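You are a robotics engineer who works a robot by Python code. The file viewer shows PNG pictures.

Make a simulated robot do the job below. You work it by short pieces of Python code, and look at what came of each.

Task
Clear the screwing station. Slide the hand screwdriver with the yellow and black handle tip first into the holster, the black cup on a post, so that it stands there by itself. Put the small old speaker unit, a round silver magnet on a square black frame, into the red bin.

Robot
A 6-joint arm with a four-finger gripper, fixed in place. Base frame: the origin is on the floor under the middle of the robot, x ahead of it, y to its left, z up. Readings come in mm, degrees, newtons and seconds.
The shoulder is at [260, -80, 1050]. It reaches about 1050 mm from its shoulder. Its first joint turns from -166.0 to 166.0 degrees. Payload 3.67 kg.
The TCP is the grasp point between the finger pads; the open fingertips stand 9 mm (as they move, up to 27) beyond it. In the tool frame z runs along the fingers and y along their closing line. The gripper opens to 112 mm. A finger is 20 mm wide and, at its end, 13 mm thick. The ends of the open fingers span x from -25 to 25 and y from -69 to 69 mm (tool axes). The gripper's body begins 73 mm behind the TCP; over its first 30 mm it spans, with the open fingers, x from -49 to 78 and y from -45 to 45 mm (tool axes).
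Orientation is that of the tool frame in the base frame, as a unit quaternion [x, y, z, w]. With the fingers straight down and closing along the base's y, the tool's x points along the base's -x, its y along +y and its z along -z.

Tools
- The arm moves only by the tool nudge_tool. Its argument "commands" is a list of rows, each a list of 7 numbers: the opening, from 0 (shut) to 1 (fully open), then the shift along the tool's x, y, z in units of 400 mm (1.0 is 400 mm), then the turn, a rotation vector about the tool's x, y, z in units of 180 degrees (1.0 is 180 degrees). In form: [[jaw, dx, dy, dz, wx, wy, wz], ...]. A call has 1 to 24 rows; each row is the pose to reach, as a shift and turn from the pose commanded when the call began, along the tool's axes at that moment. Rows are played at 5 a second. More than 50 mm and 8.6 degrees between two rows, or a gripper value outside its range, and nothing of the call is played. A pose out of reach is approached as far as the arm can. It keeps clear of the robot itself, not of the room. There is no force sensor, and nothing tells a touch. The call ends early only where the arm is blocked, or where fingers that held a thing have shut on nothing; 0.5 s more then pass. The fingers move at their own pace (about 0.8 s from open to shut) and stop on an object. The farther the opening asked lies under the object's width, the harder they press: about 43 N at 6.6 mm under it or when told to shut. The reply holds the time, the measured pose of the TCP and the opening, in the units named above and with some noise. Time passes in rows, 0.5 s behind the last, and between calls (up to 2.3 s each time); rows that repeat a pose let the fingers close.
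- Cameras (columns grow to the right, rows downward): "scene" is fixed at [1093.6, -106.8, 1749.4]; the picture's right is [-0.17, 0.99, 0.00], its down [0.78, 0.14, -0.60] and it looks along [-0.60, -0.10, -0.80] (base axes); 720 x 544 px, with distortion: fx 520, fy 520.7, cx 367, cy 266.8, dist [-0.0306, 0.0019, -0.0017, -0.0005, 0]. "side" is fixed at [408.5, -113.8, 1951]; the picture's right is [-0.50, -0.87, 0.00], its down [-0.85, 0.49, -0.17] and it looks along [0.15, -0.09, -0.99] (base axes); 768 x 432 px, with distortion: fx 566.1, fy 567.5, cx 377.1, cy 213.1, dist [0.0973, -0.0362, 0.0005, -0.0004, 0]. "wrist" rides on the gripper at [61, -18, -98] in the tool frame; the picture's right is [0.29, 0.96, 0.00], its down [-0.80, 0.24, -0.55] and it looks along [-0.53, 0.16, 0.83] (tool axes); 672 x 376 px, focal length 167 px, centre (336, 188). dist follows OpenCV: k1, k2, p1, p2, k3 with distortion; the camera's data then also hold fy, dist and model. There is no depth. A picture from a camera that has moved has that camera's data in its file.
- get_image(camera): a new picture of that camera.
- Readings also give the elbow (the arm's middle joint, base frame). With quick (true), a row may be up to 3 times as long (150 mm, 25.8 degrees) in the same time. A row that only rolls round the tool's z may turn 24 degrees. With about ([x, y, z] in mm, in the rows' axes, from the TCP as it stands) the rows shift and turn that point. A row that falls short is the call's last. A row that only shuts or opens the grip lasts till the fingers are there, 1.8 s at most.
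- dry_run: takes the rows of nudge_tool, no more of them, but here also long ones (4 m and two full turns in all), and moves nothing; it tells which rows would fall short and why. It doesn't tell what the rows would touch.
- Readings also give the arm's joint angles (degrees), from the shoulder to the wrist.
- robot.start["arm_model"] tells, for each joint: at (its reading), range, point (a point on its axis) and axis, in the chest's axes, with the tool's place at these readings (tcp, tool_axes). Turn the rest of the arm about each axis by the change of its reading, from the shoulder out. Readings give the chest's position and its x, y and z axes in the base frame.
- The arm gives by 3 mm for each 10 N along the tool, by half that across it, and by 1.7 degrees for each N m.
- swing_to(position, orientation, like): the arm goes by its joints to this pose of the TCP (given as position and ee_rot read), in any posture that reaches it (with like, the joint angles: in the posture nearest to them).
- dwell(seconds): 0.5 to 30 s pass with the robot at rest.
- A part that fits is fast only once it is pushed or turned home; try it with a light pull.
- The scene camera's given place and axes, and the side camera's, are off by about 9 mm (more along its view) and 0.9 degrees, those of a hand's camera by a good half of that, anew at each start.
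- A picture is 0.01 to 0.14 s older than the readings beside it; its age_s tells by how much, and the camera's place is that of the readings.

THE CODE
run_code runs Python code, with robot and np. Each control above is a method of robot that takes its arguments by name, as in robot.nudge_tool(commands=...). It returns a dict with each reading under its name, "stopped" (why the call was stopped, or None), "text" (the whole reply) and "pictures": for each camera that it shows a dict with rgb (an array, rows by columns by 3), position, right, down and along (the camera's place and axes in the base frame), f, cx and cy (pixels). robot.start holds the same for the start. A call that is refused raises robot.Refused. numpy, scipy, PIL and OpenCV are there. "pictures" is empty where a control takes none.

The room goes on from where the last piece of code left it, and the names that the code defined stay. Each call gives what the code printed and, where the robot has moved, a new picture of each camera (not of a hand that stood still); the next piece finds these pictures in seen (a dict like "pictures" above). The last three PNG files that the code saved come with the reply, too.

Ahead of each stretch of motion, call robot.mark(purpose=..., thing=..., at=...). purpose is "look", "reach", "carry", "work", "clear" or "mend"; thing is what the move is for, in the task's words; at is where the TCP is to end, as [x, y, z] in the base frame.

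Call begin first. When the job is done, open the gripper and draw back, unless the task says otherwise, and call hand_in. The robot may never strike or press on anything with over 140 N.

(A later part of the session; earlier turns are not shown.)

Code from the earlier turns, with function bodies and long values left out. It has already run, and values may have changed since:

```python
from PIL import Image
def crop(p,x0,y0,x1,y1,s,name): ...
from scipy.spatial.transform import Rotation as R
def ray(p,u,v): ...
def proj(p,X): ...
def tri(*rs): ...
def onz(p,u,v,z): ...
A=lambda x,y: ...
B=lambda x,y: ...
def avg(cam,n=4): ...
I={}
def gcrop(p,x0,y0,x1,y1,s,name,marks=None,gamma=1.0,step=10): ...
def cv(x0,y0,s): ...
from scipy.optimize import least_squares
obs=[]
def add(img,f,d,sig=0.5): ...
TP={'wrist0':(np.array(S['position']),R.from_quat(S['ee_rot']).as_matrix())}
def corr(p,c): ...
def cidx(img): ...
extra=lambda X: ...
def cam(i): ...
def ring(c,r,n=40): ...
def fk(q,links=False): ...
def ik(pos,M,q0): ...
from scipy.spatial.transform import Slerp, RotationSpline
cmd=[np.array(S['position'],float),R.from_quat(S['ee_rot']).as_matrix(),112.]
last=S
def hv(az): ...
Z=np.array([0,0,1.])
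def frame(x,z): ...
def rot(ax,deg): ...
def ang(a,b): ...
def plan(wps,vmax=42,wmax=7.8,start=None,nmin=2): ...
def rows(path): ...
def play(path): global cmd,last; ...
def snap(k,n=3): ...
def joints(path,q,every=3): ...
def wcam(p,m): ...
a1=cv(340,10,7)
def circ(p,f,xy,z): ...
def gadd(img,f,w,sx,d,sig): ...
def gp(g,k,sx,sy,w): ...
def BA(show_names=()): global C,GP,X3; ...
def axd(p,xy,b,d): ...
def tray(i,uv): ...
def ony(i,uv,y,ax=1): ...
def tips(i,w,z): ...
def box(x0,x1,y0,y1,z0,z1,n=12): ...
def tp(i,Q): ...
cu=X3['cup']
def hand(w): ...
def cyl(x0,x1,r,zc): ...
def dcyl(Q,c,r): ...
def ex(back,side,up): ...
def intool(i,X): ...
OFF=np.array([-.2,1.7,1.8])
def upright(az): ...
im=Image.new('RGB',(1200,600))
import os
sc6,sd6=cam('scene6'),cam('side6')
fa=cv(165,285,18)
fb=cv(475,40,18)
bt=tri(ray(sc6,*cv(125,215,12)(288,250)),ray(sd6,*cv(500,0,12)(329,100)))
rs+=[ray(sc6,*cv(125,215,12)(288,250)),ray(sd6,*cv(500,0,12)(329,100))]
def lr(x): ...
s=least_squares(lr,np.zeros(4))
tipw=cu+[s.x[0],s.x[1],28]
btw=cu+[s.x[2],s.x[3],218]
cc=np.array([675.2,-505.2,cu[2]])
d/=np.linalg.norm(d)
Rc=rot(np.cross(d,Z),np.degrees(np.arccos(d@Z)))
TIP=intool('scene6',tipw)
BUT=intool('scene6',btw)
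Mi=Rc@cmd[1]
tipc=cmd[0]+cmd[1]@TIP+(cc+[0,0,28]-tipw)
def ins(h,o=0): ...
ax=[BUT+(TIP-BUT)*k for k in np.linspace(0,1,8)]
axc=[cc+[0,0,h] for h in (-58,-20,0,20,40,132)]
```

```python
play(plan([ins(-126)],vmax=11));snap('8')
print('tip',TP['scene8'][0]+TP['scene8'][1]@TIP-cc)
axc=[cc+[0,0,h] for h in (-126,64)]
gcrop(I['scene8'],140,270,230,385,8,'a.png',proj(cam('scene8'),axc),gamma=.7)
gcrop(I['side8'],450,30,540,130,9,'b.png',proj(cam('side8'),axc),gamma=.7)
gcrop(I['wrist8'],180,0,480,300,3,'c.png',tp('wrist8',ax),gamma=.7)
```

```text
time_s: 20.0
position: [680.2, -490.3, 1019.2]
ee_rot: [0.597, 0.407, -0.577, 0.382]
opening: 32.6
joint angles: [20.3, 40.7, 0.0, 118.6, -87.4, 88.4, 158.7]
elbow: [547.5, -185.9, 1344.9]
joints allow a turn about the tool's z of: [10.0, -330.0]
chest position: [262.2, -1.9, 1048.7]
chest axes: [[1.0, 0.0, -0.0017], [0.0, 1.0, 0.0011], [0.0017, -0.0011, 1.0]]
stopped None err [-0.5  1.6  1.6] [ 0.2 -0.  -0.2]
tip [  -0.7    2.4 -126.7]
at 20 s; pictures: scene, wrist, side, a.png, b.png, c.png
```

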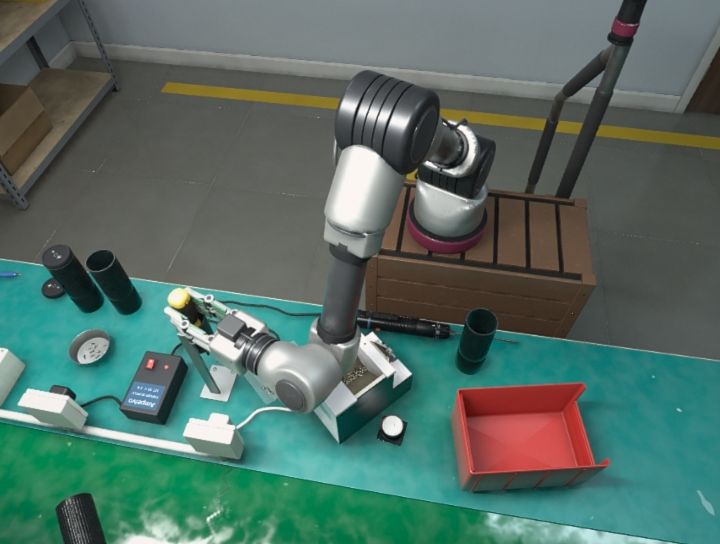

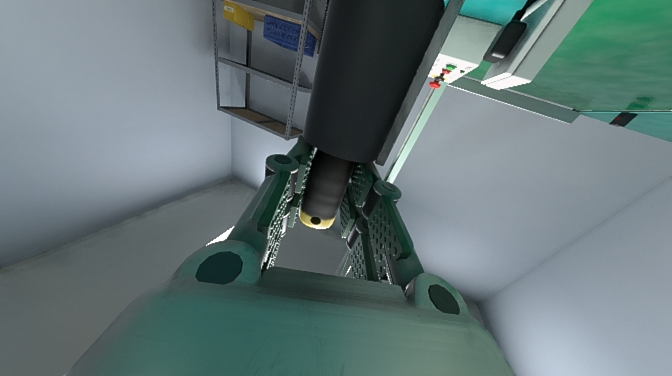

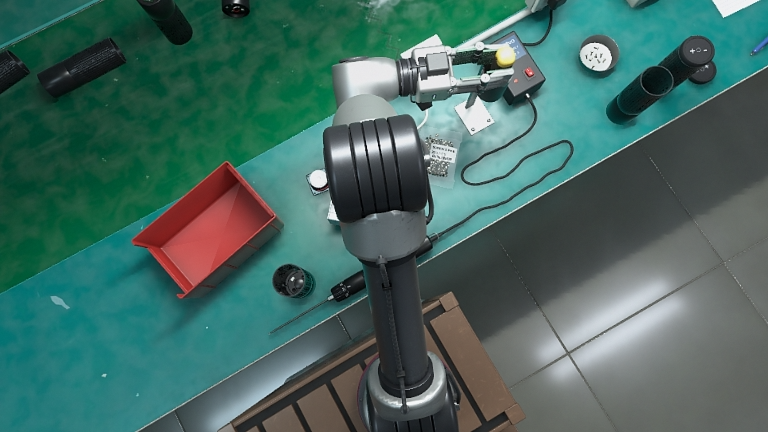

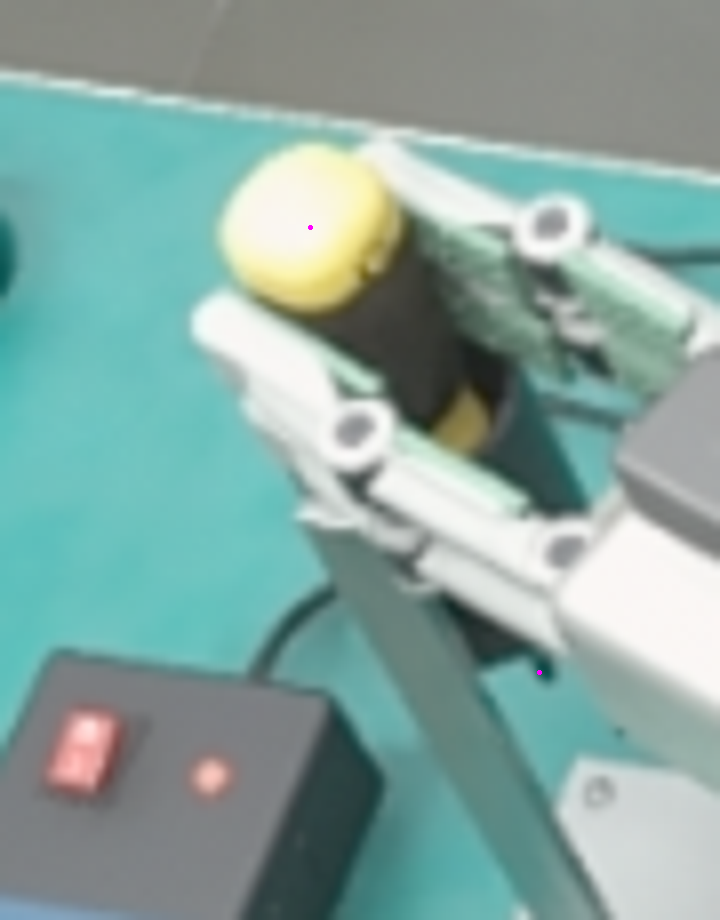

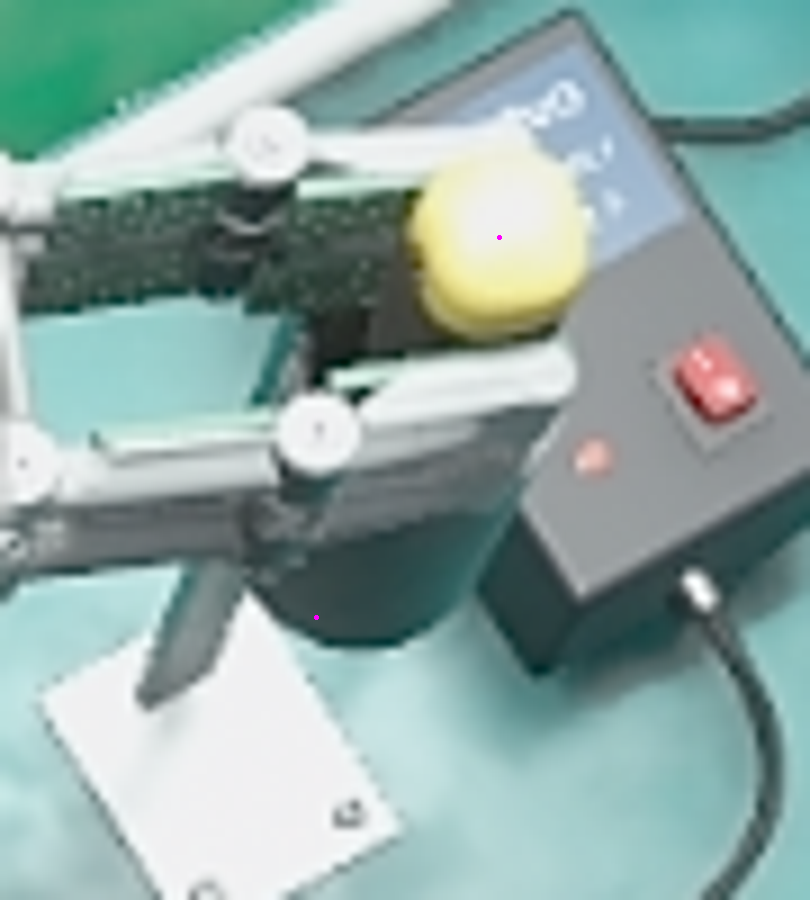

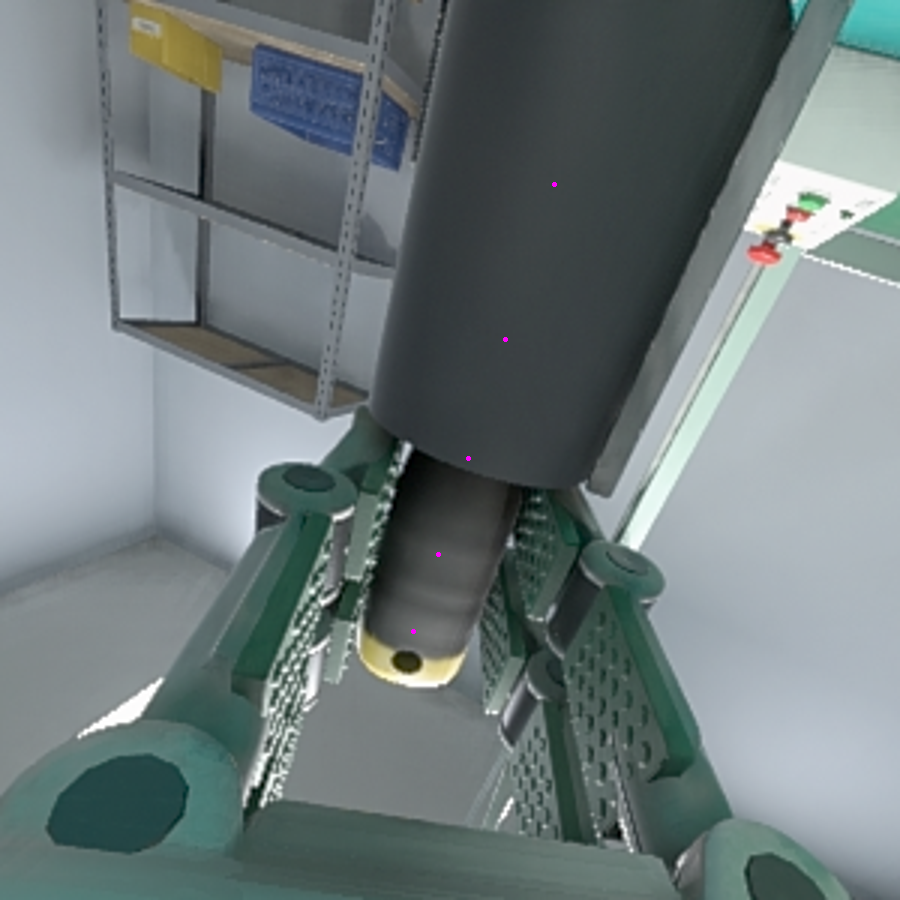

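```python
back=cmd[0]-70*cmd[1][:,2]+[0,0,15]
robot.mark(purpose='clear',thing='hand screwdriver in the holster',at=[float(k) for k in back])
play([[cmd[0],cmd[1],o] for o in (37,48)]);snap('9',2)
gcrop(I['scene9'],140,270,240,400,7,'a.png',gamma=.7)
gcrop(I['side9'],450,30,540,130,9,'b.png',gamma=.7)
```

```text
time_s: 21.6
position: [681.0, -489.6, 1018.9]
ee_rot: [0.596, 0.405, -0.578, 0.382]
opening: 47.7
joint angles: [20.2, 40.9, 0.0, 118.5, -87.4, 88.8, 158.9]
elbow: [548.2, -184.0, 1343.6]
joints allow a turn about the tool's z of: [10.0, -330.0]
chest position: [262.2, -1.9, 1048.7]
chest axes: [[1.0, 0.0, -0.0016], [0.0, 1.0, 0.001], [0.0016, -0.001, 1.0]]
stopped None err [0.3 2.3 1.3] [-0.   0.  -0.3]
at 22 s; pictures: scene, wrist, side, a.png, b.png
```

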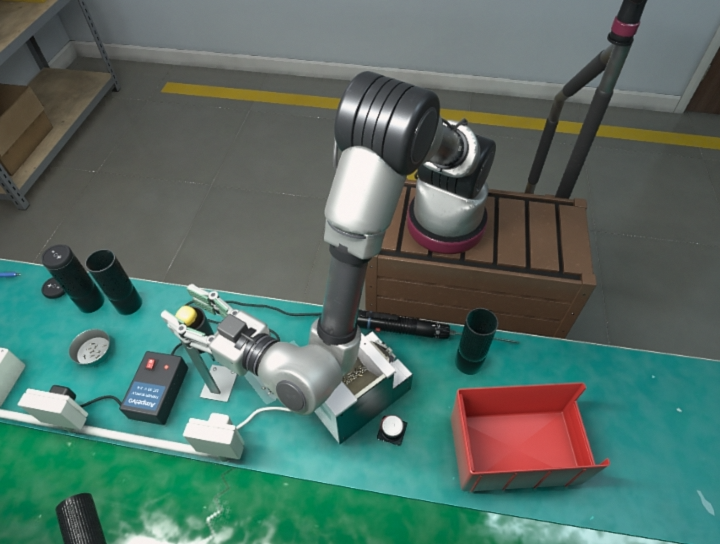

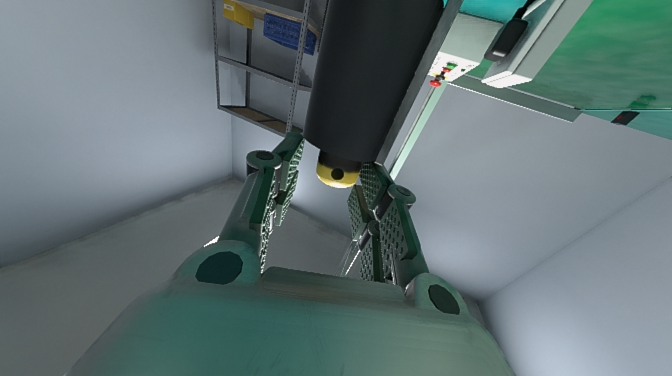

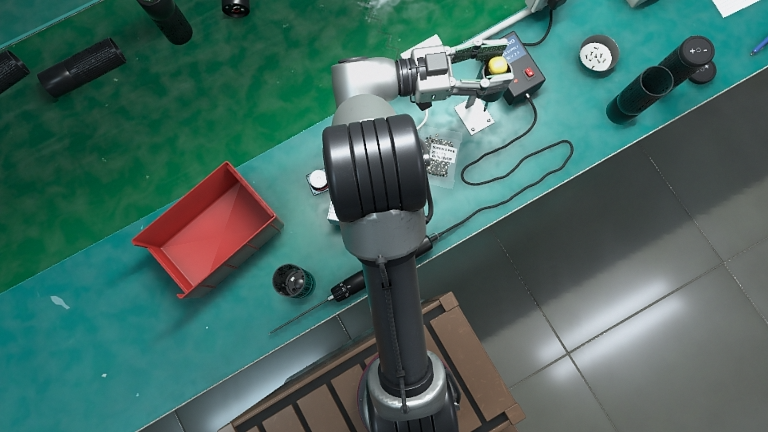

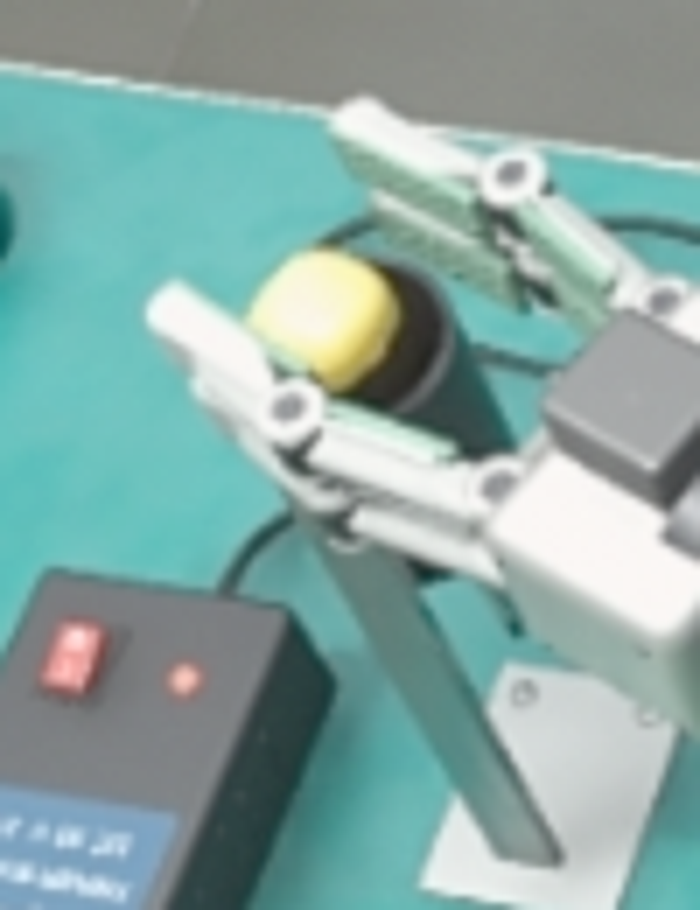

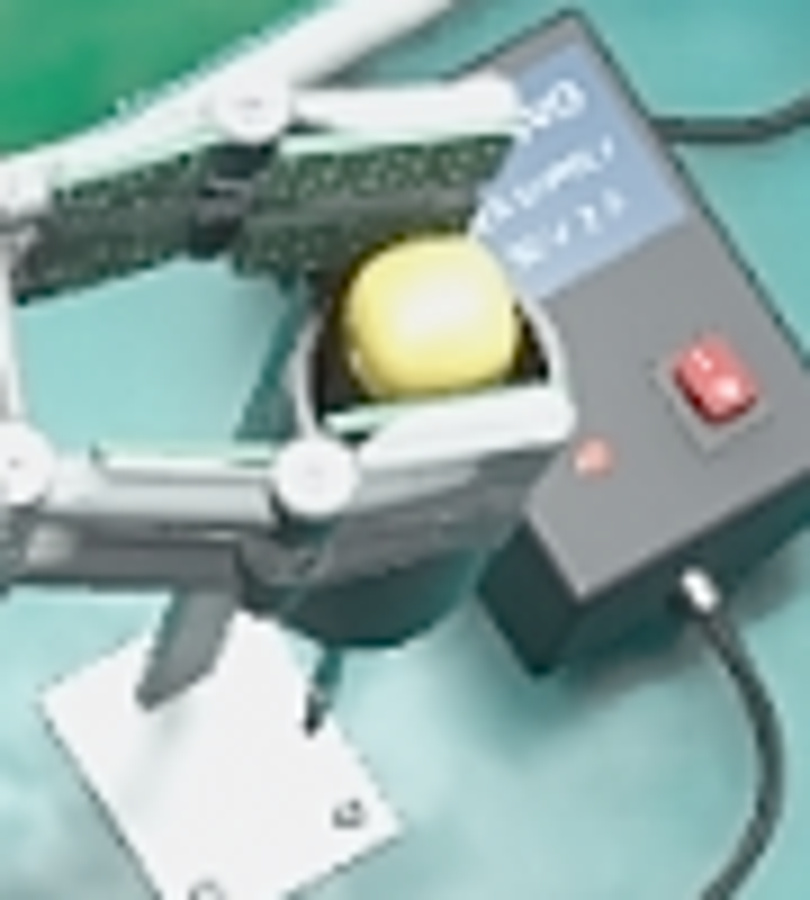

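```python
for k in('spk','sp1','sp2','sp3','f1','f2','f3','f4','f5','bin1','bin2','bin3','bin4','tube'): print(k,X3[k])
wd=X3['f4']-X3['f1'];wd[2]=0;wd/=np.linalg.norm(wd);n=np.array([wd[1],-wd[0],0]);print(n*100,(X3['spk']-X3['f1'])@n)
print(circ(cam('side0'),cv(260,110,6),[(298,413),(407,413),(352,359),(352,468)],X3['spk'][2]))
print(circ(cam('scene0'),cv(340,370,6),[(252,335),(379,335),(315,272),(315,398)],X3['spk'][2]))
def dbox(Q,o,a,b,ztop):
    ea=(a-o)[:2];eb=(b-o)[:2];la,lb=np.linalg.norm(ea),np.linalg.norm(eb)
    x=(Q[:,:2]-o[:2])@ea/la;y=(Q[:,:2]-o[:2])@eb/lb
    d=np.c_[np.maximum(-x,x-la),np.maximum(-y,y-lb),Q[:,2]-ztop]
    return float(np.min(np.linalg.norm(np.maximum(d,0),axis=1)+np.minimum(d.max(1),0)))
dfeed=lambda Q:dbox(Q,X3['f1'],X3['f4'],X3['f2'],900)
def dbin(Q):
    out=[]
    for a,b in(('bin1','bin2'),('bin2','bin3'),('bin3','bin4'),('bin4','bin1')):
        a,b=X3[a][:2],X3[b][:2];t=np.clip((Q[:,:2]-a)@(b-a)/((b-a)@(b-a)),0,1)
        out.append(np.hypot(np.linalg.norm(Q[:,:2]-a-t[:,None]*(b-a),axis=1),np.maximum(Q[:,2]-871,0)).min())
    return float(min(out))
Ms=rot(wd,12)@frame(n,-Z);print(Ms*100)
SP=X3['spk']-[0,0,5]
Ts=SP-17*Ms[:,2]
H=Ts+hand(58)@Ms.T;print(Ts,dfeed(H),dbin(H),H[:,2].min())
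bk=[back,cmd[1],58]
pres=[Ts-105*Ms[:,2]-OFF,Ms,58]
sl=Slerp([0,1],R.from_matrix([cmd[1],Ms]))
pr=plan([[np.array([728,-240,1005.]),sl(.55).as_matrix(),58],[np.array([740,-135,950.]),sl(.92).as_matrix(),58],pres],start=bk,vmax=38)
for p,m,o in pr:
    H=p+OFF+hand(o)@m.T;print(p,'feed %.0f bin %.0f cup %.0f'%(dfeed(H),dbin(H),dcyl(H,cu+[0,0,40],28)))
q=joints(pr,last['joint angles'])
gcrop(I['scene0'],370,405,415,450,16,'a.png',gamma=.5)
gcrop(I['side0'],298,160,343,205,16,'b.png',gamma=.6)
```

```text
spk [ 721.7 -135.8  774.2]
sp1 [ 748.8 -115.   750. ]
sp2 [ 700.3 -108.7  746.9]
sp3 [ 742.8 -161.9  747.1]
f1 [ 768.2 -230.7  898.8]
f2 [ 681.9 -327.6  898.7]
f3 [ 581.  -239.7  898.2]
f4 [ 666.9 -142.1  896.7]
f5 [ 628.  -110.5  816.6]
bin1 [817.6   5.8 871.8]
bin2 [672.3 -26.5 870.1]
bin3 [621.9 201.5 871.6]
bin4 [766.1 233.4 868.9]
tube [545.7   5.2 913.3]
[65.9 75.2  0. ] 40.83123030005209
(array([ 721.5, -135.6,  774.2]), np.float64(19.66011458687696), array([-0.2, -0.2,  0.2,  0.2]))
(array([ 721.5, -135.7,  774.2]), np.float64(20.646811448003657), array([-0.2, -0.2,  0.2,  0.2]))
[[ 64.4  75.2 -13.7]
 [ 73.6 -65.9 -15.6]
 [-20.8   0.  -97.8]]
[ 724.  -133.1  785.8] 10.634434489575902 28.17586857501044 755.1800277689991
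[ 708.5 -413.  1035.2] feed 68 bin 237 cup 49
[ 711.6 -385.5 1033.6] feed 74 bin 228 cup 72
[ 715.5 -350.8 1029.5] feed 83 bin 224 cup 99
[ 719.3 -317.3 1023.7] feed 90 bin 209 cup 126
[ 722.9 -284.9 1016.5] feed 81 bin 196 cup 155
[ 726.4 -253.7 1008.7] feed 72 bin 182 cup 184
[ 730.  -223.5 1000.3] feed 64 bin 171 cup 212
[ 733.7 -194.3  990.3] feed 55 bin 163 cup 241
[ 737.3 -166.2  977.1] feed 55 bin 132 cup 269
[ 739.8 -140.1  956.9] feed 45 bin 98 cup 296
[ 739.8 -124.7  923.4] feed 31 bin 68 cup 312
[ 739.1 -119.8  899. ] feed 34 bin 58 cup 317
[ 738.6 -118.4  886.7] feed 35 bin 52 cup 318
0 [ 708.5 -413.  1035.2] [ 10.3  38.9   0.  116.6 -76.7  90.4 155.9] 0.0 wrist [ 799.1 -195.6 1056.3]
3 [ 719.3 -317.3 1023.7] [  0.6  33.    0.  113.  -55.   82.1 152. ] 0.0 wrist [ 814.4 -126.5 1125.9]
6 [ 730.  -223.5 1000.3] [ -5.3  28.5   0.  109.6 -34.6  73.  149.8] 0.0 wrist [ 810.2  -87.  1176. ]
9 [ 739.8 -140.1  956.9] [ -7.8  26.    0.  110.8 -16.5  58.3 148. ] 0.0 wrist [ 787.   -76.  1179.6]
12 [ 738.6 -118.4  886.7] [ -7.6  30.2   0.  115.  -11.3  44.5 147.5] 0.0 wrist [ 771.   -81.4 1118.1]
at 22 s; pictures: a.png, b.png
```

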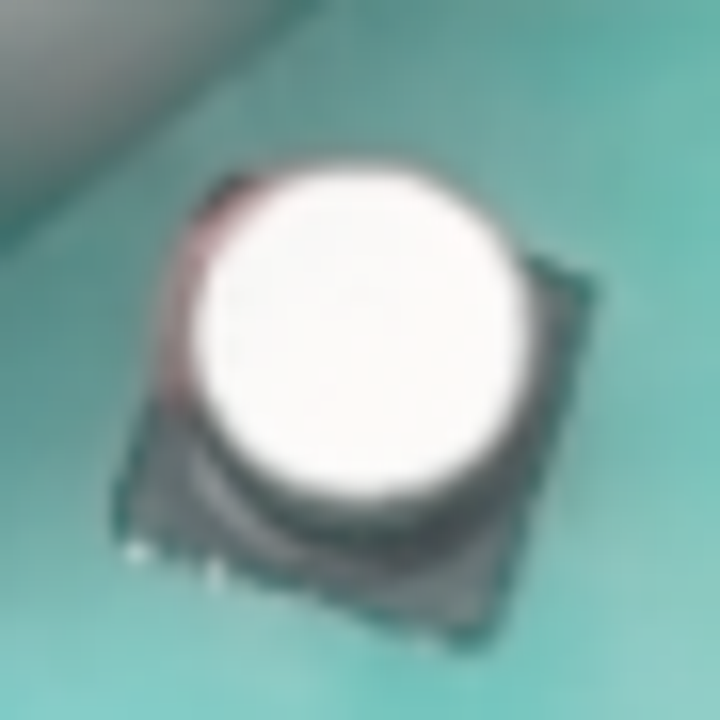

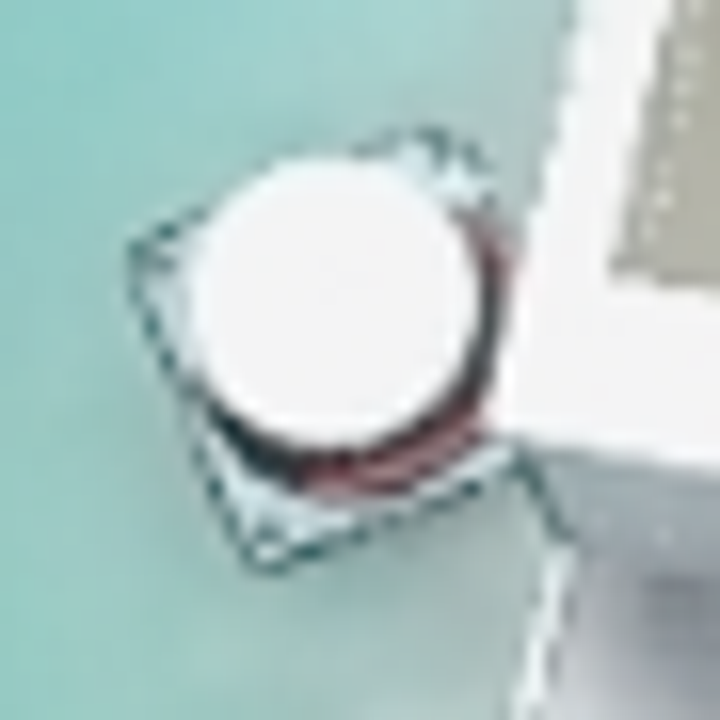

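```python
play(plan([bk],vmax=30))
if not last['stopped']:
    robot.mark(purpose='reach',thing='small old speaker unit',at=[724,-133,785])
    play(pr)
snap('A')
print(proj(cam('wristA'),X3['spk']))
gcrop(I['wristA'],230,60,450,260,5,'a.png',proj(cam('wristA'),np.r_[ring(X3['spk'],20,16),[X3[k] for k in('sp1','sp2','sp3','f1','f4','f5')]]),gamma=.7)
gcrop(I['sceneA'],320,290,480,460,6,'b.png',gamma=.7)
```

```text
time_s: 23.1
position: [706.5, -424.9, 1037.3]
ee_rot: [0.595, 0.407, -0.578, 0.383]
opening: 56.8
joint angles: [11.8, 39.5, 0.0, 117.4, -79.8, 91.9, 156.5]
elbow: [555.0, -143.2, 1351.7]
joints allow a turn about the tool's z of: [10.0, -320.0]
chest position: [262.3, -1.7, 1048.7]
chest axes: [[1.0, 0.0, -0.0017], [0.0, 1.0, 0.0009], [0.0017, -0.0009, 1.0]]
stopped None err [-0.4  2.2  1.9] [-0.   0.1 -0.1]
time_s: 26.6
position: [738.6, -116.3, 888.0]
ee_rot: [0.905, 0.412, -0.094, 0.045]
opening: 56.8
joint angles: [-7.8, 29.6, 0.0, 115.5, -11.5, 44.5, 147.8]
elbow: [499.6, -46.1, 1398.4]
joints allow a turn about the tool's z of: [20.0, -320.0]
chest position: [260.8, -0.4, 1048.6]
chest axes: [[1.0, 0.0, -0.0016], [0.0, 1.0, 0.0003], [0.0016, -0.0003, 1.0]]
stopped None err [0.  2.1 1.3] [-0.1 -0.2  0.2]
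[[329.3 139.8]]
at 27 s; pictures: scene, wrist, side, a.png, b.png
```

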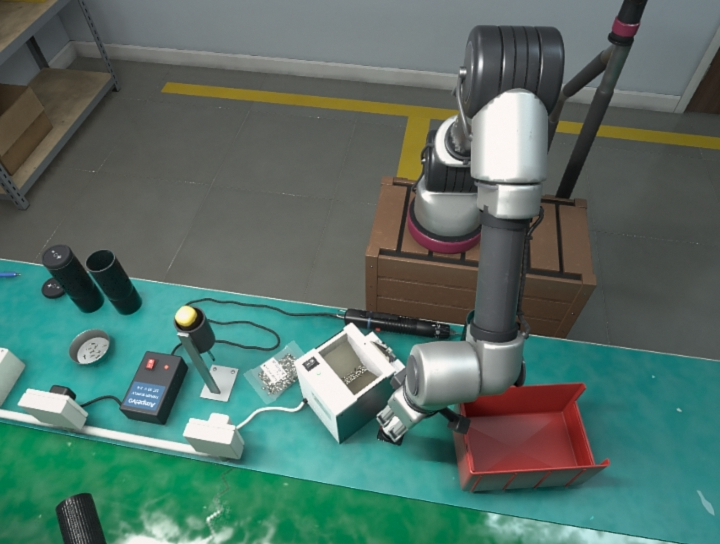

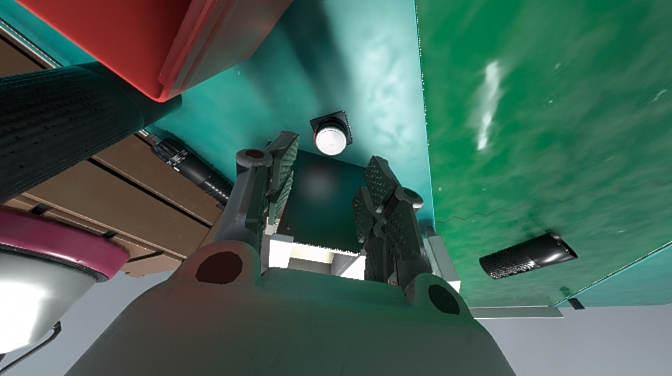

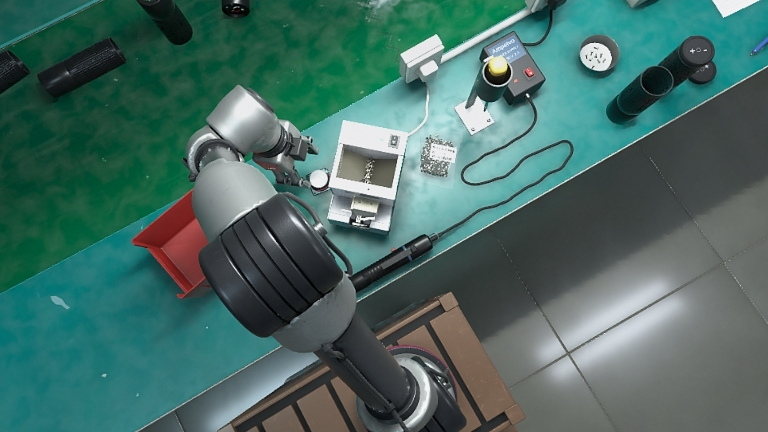

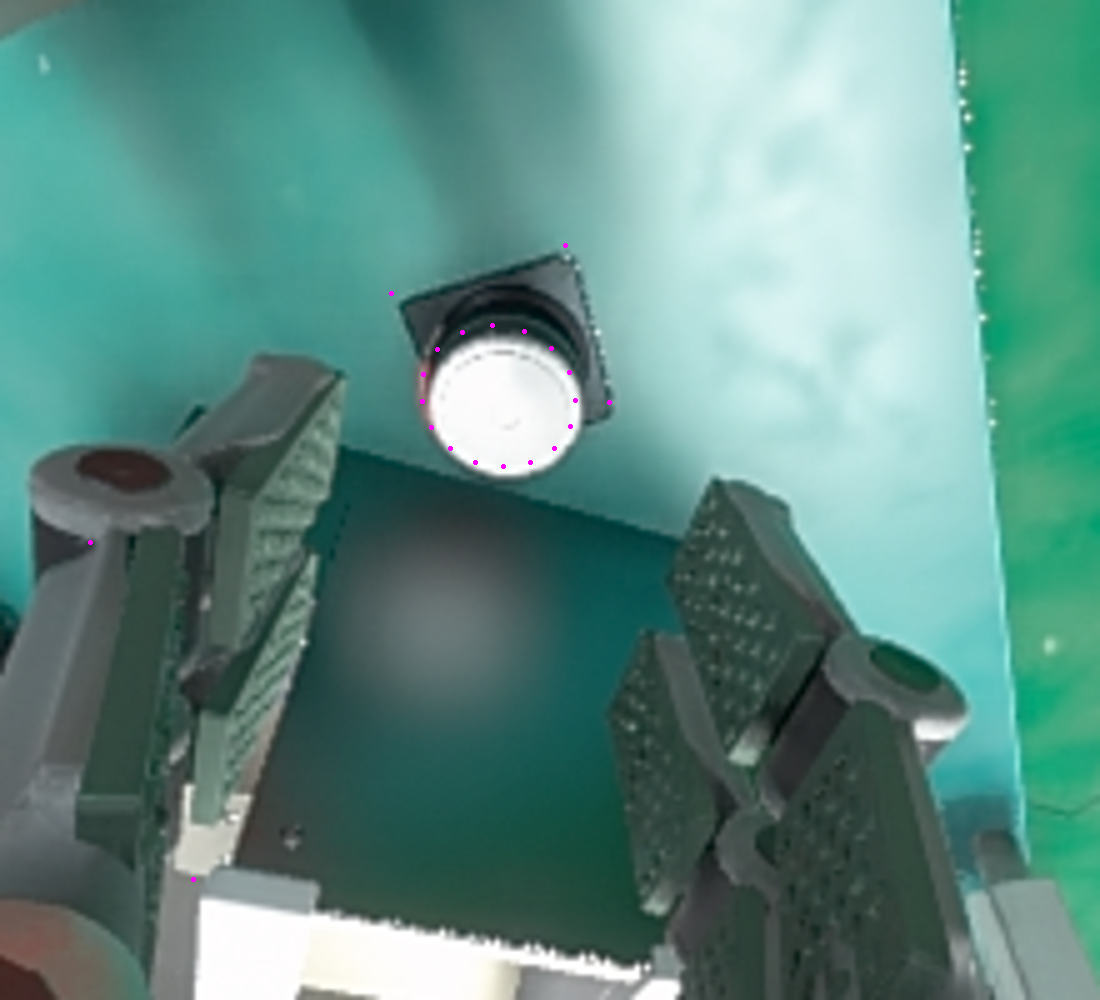

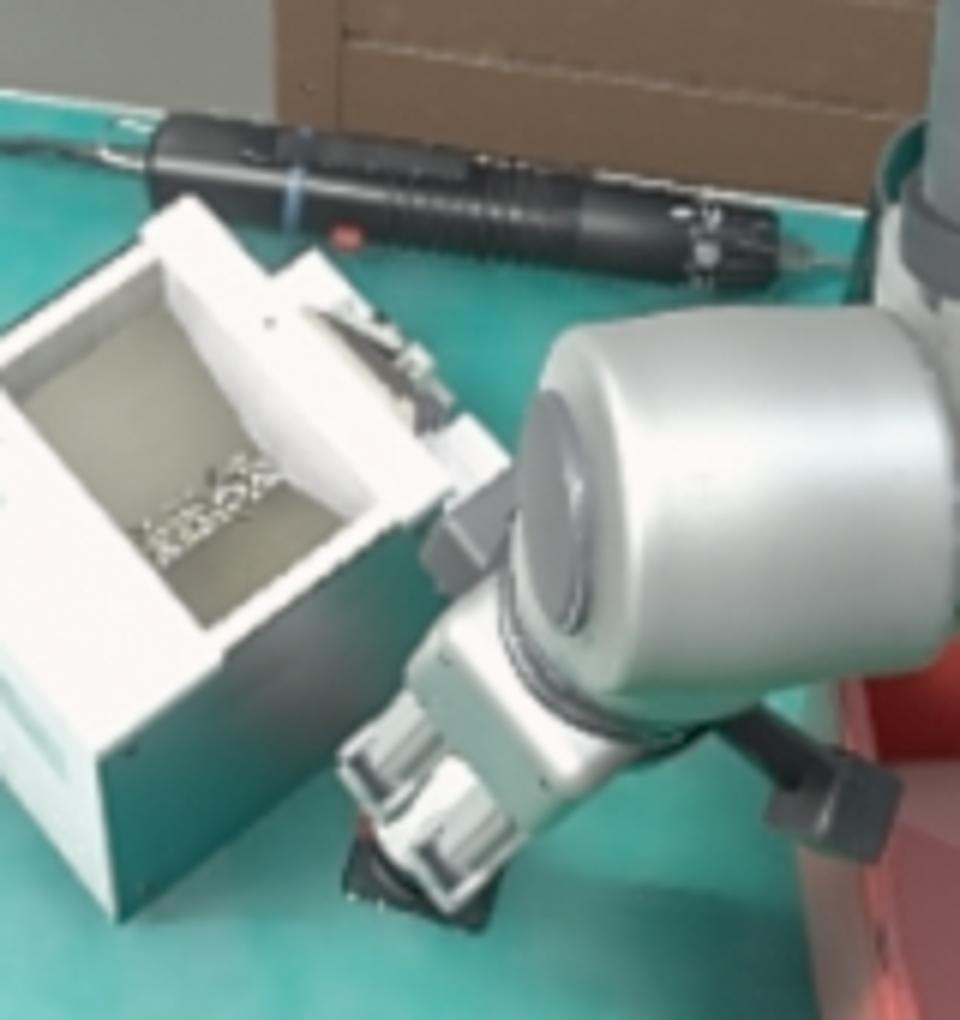

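```python
fA=cv(230,60,5)
cA=circ(cam('wristA'),fA,[(429,405),(582,405),(505,335),(505,477),(452,355),(560,455)],774.2);print(cA)
obs.append(('wristA','spk',*proj(cam('wristA'),cA[0])[0],.5))
add('wristA',fA,{'sp1':(573,251),'sp2':(398,304),'sp3':(614,417),'w2':(43,66),'f4':(200,896)},.8)
BA(('spk','w1','w2','f1','f4','bin1','bin2','bin3','bin4'))
cA=circ(cam('wristA'),fA,[(429,405),(582,405),(505,335),(505,477),(452,355),(560,455)],X3['spk'][2]);print(cA)
zt=X3['w2'][2]
for xy in [(345,447),(680,539)]: print('wall foot',(cA[0]-onz(cam('wristA'),*fA(*xy),zt))@n)
for xy in [(320,915),(650,968)]: print('wall top',(cA[0]-onz(cam('wristA'),*fA(*xy),X3['f1'][2]-4))@n)
SP=cA[0]-[0,0,5]
Ts=SP-16*Ms[:,2]
H=Ts+hand(57)@Ms.T;print(Ts,dfeed(H),dbin(H),H[:,2].min()-zt)
if dfeed(H)>7 and H[:,2].min()-zt>4:
    play(plan([[Ts-OFF,Ms,58]],vmax=20));snap('B')
    gcrop(I['wristB'],230,60,450,280,4,'a.png',proj(cam('wristB'),ring(cA[0],20,16)),gamma=.6)
    gcrop(I['sceneB'],320,330,480,470,6,'b.png',gamma=.7)
    gcrop(I['sideB'],250,110,400,240,7,'c.png',gamma=.7)
```

```text
(array([ 722. , -138.9,  774.2]), np.float64(20.069103087349493), array([-0.2,  0. ,  0.4,  0.5, -0.3, -0.5]))
scene0 rms 0.2 []
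  tool scene0 [-0.  -0.3  0.5 -0.4]
  tool scene1 [ 0.4 -0.1 -0.2  0.6 -0.4 -0.4]
  tool scene2 [ 0.4 -0.2  0.3  0.2 -0.4 -0. ]
  tool scene3 [ 0.3 -0.1  0.3  1.2]
side0 rms 0.21 []
wrist0 rms 0.4 []
wrist1 rms 0.22 []
  tool wrist1 [-0.6  0.1 -0.2 -0. ]
wrist2 rms 0.27 []
  tool wrist2 [ 0.7 -0.   1.4  0.   0.5 -0.   0.5 -0.2]
wrist3 rms 0.39 []
  tool wrist3 [-1.5  0.4 -1.7  0.2]
wristA rms 0.32 []
[[-15.22  -4.7   -0.43   0.46   0.09   0.29]
 [  1.23  -4.57  -3.68  -0.05  -0.57   0.11]
 [  7.04  -1.23  -3.06  -0.15   0.15   0.54]] 
 [[1.73 2.35 2.3  0.12 0.09 0.05]
 [2.67 3.13 2.68 0.15 0.12 0.07]
 [0.24 1.36 1.8  0.07 0.06 0.08]] 
 [47.6, 50.5, 71, 112] [ 24.58  28.58 -80.07  25.62  36.99 -24.55  38.33 -26.51  47.95 -28.01
  68.7  -43.01]
bin1 [818.2   3.2 874.7] [0.9 1.  2.5]
bin2 [673.3 -28.6 873. ] [1.  1.  2.5]
bin3 [623.7 198.7 874.6] [1.1 1.2 2.6]
bin4 [767.6 230.1 871.8] [1.1 1.2 2.6]
f1 [ 768.4 -232.5  901.5] [0.9 0.9 2.6]
f4 [ 667.6 -143.9  900.6] [0.8 0.8 2.1]
spk [ 722.4 -137.8  777.9] [0.8 0.8 2.4]
w1 [793.3 -12.5 751.1] [1.  1.  2.4]
w2 [655.5 -30.9 751. ] [0.9 0.8 2.3]
(array([ 722.5, -138. ,  777.9]), np.float64(19.871928886316155), array([-0.2,  0. ,  0.4,  0.5, -0.3, -0.5]))
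wall foot 42.88984813467382
wall foot 43.373248679705384
wall top 47.18499739817911
wall top 44.842231801021036
[ 724.7 -135.5  788.6] 10.193795668178174 28.630094324404823 6.8999699210502285
time_s: 28.4
position: [726.1, -134.9, 786.5]
ee_rot: [0.905, 0.412, -0.095, 0.044]
opening: 56.8
joint angles: [-5.7, 39.6, 0.0, 119.5, -16.6, 30.6, 151.8]
elbow: [559.7, -47.5, 1351.1]
joints allow a turn about the tool's z of: [20.0, -320.0]
chest position: [260.9, -0.4, 1048.6]
chest axes: [[1.0, 0.0, -0.0017], [0.0, 1.0, 0.0003], [0.0017, -0.0003, 1.0]]
stopped None err [ 1.2  2.3 -0.3] [-0.1 -0.   0.2]
at 28 s; pictures: scene, wrist, side, a.png, b.png, c.png
```

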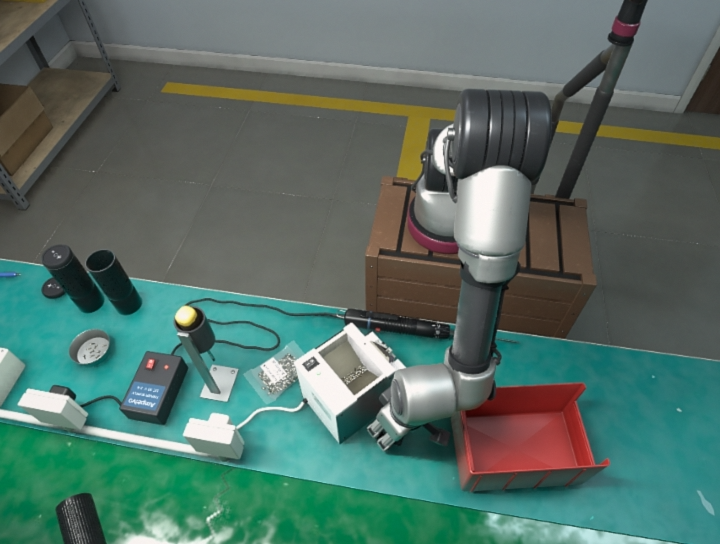

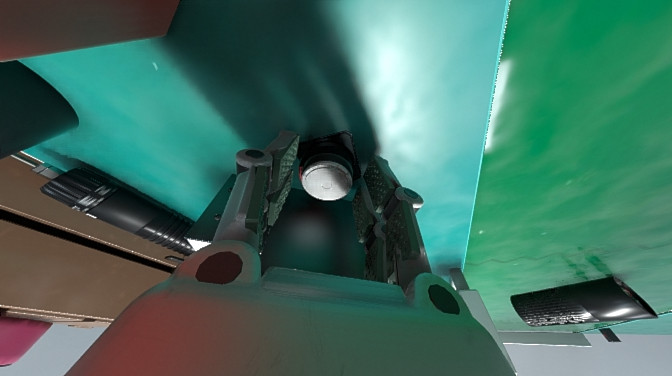

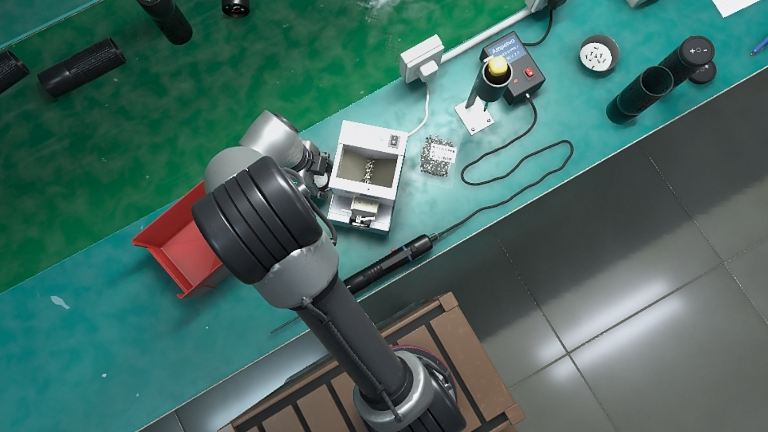

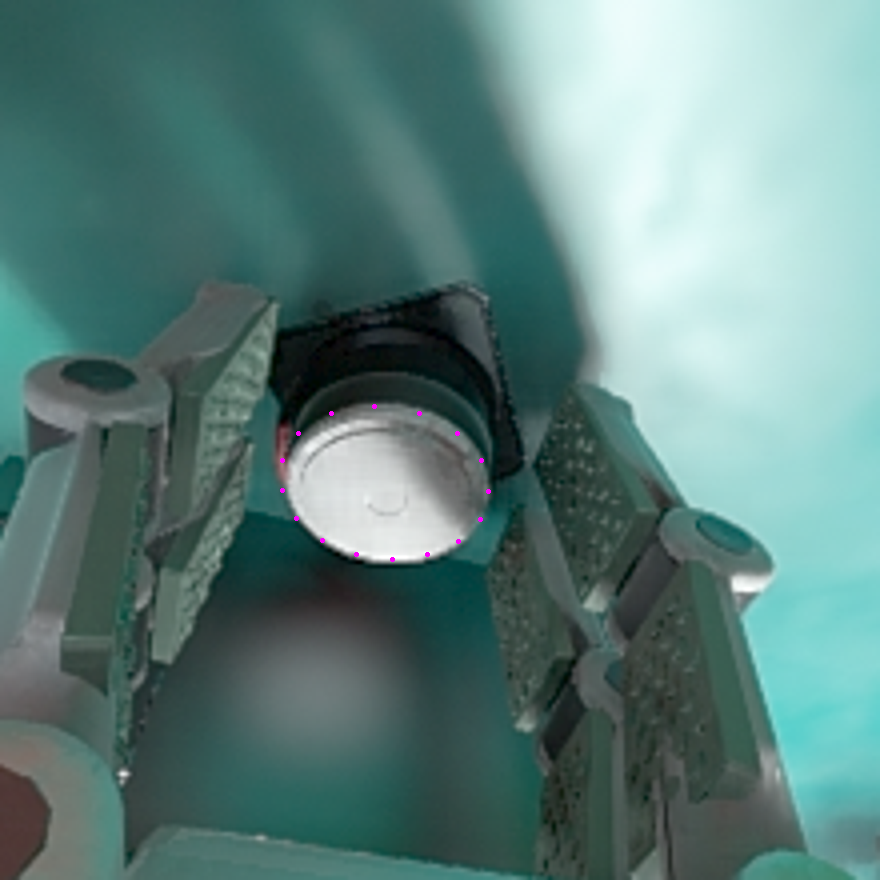

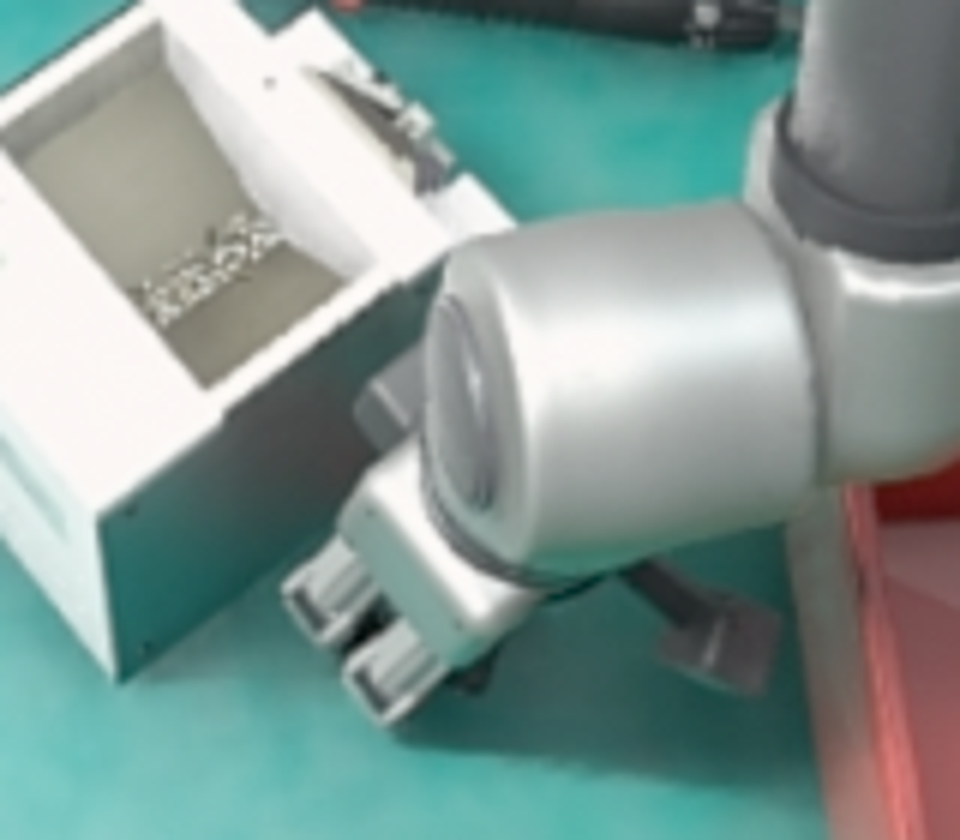

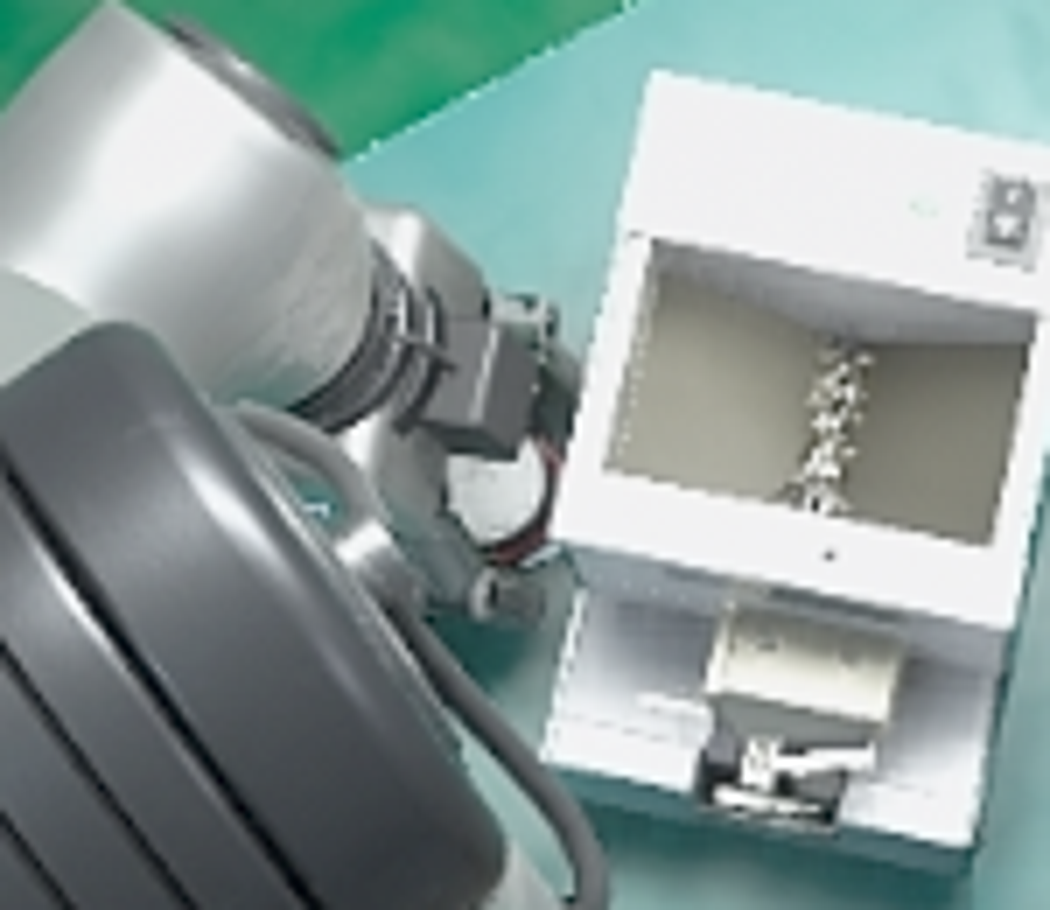

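```python
print('magnet top in tool',intool('wristB',cA[0]))
play([[cmd[0],cmd[1],0]]);snap('C',2)
gcrop(I['wristC'],230,60,450,280,4,'a.png',proj(cam('wristC'),ring(cA[0],20,16)),gamma=.6)
bc=np.mean([X3['bin%d'%k] for k in(1,2,3,4)],0);bl=X3['bin3']-X3['bin2'];baz=np.degrees(np.arctan2(bl[1],bl[0]));print(bc,baz)
# bin floor: crossing of the facet lines in both fixed views
print('floor',tri(ray(cam('scene0'),*cv(280,290,4)(940,630)),ray(cam('side0'),*cv(120,100,4)(405,553))))
SPK=(np.r_[ring([722.5,-138,751],35),ring([722.5,-138,778],21)]-TP['wristC'][0])@TP['wristC'][1]
Mb=rot(Z,95-48.8)@Ms
spot=bc-12*hv(baz);spot[2]=751+4
rel=Ms.T@(np.array([722.5,-138,751])-cmd[0])
Tb=spot-Mb@rel;print(Tb)
sl=Slerp([0,1],R.from_matrix([Ms,Mb]))
c0=cmd[0]
pb=plan([[c0+[5,9,70],Ms,0],[np.array([732,-100,925.]),sl(.12).as_matrix(),0],[np.array([728,-15,955.]),sl(.6).as_matrix(),0],[np.array([Tb[0]+1,Tb[1]-22,925.]),sl(.97).as_matrix(),0],[Tb+[0,0,70],Mb,0],[Tb+[0,0,35],Mb,0]],vmax=32,wmax=7)
for p,m,o in pb+[[Tb,Mb,0]]:
    H=p+OFF+np.r_[hand(40),SPK]@m.T;print(p,'feed %.0f bin %.0f tube %.0f'%(dfeed(H),dbin(H),dcyl(H,X3['tube'],31)))
q=joints(pb,last['joint angles'])
```

```text
magnet top in tool [-2.8 -0.7  9.4]
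time_s: 29.6
position: [724.4, -135.0, 789.9]
ee_rot: [0.905, 0.412, -0.095, 0.044]
opening: 44.3
joint angles: [-5.6, 39.6, 0.0, 119.4, -16.5, 30.8, 151.7]
elbow: [559.7, -47.5, 1351.1]
joints allow a turn about the tool's z of: [20.0, -320.0]
chest position: [260.8, -0.4, 1048.6]
chest axes: [[1.0, 0.0, -0.0016], [0.0, 1.0, 0.0003], [0.0016, -0.0003, 1.0]]
stopped None err [-0.5  2.2  3.1] [-0.1 -0.   0.2]
[720.7 100.8 873.5] 102.2904836180372
floor (array([718.2, 102.1, 754.9]), [1.5, 1.5])
[724.3  91.4 790.8]
[ 726.  -136.8  798.8] feed 6 bin 30 tube 152
[ 727.9 -134.3  822.7] feed 9 bin 35 tube 151
[ 729.8 -128.8  853.6] feed 14 bin 56 tube 151
[ 731.  -121.1  884. ] feed 21 bin 56 tube 147
[ 731.8 -109.   912.9] feed 30 bin 53 tube 143
[731.7 -86.8 934.4] feed 47 bin 44 tube 137
[730.4 -61.6 946.1] feed 66 bin 40 tube 128
[729.  -36.2 952.9] feed 87 bin 45 tube 120
[727.7  -7.8 954.7] feed 112 bin 47 tube 115
[726.8  22.6 948.7] feed 139 bin 41 tube 114
[725.9  51.8 937.2] feed 166 bin 42 tube 116
[725.1  75.2 917.1] feed 188 bin 39 tube 118
[724.5  87.2 888.2] feed 200 bin 37 tube 119
[724.3  91.4 857.2] feed 204 bin 28 tube 121
[724.3  91.4 836.2] feed 204 bin 27 tube 121
[724.3  91.4 825.8] feed 204 bin 27 tube 121
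[724.3  91.4 790.8] feed 204 bin 24 tube 121
0 [ 726.  -136.8  798.8] [ -5.5  38.7   0.  118.8 -15.5  32.2 150.5] 0.0 wrist [ 758.4  -99.8 1030.1]
3 [ 731.  -121.1  884. ] [ -7.4  29.7   0.  116.6 -11.8  43.3 147. ] 0.0 wrist [ 762.7  -83.6 1115.3]
6 [730.4 -61.6 946.1] [-15.2  23.    0.  115.7 -11.9  49.8 139.2] 0.0 wrist [ 751.7  -17.3 1177.4]
9 [726.8  22.6 948.7] [-25.7  22.7   0.  116.1 -13.8  48.3 130.6] 0.0 wrist [ 731.1   71.5 1180. ]
12 [724.5  87.2 888.2] [-32.7  29.8   0.  116.2 -16.3  40.9 130.9] 0.0 wrist [ 720.5  136.1 1119.5]
15 [724.3  91.4 825.8] [-33.   36.5   0.  117.4 -19.5  33.4 135. ] 0.0 wrist [ 720.1  140.4 1057.1]
at 30 s; pictures: scene, wrist, side, a.png
```

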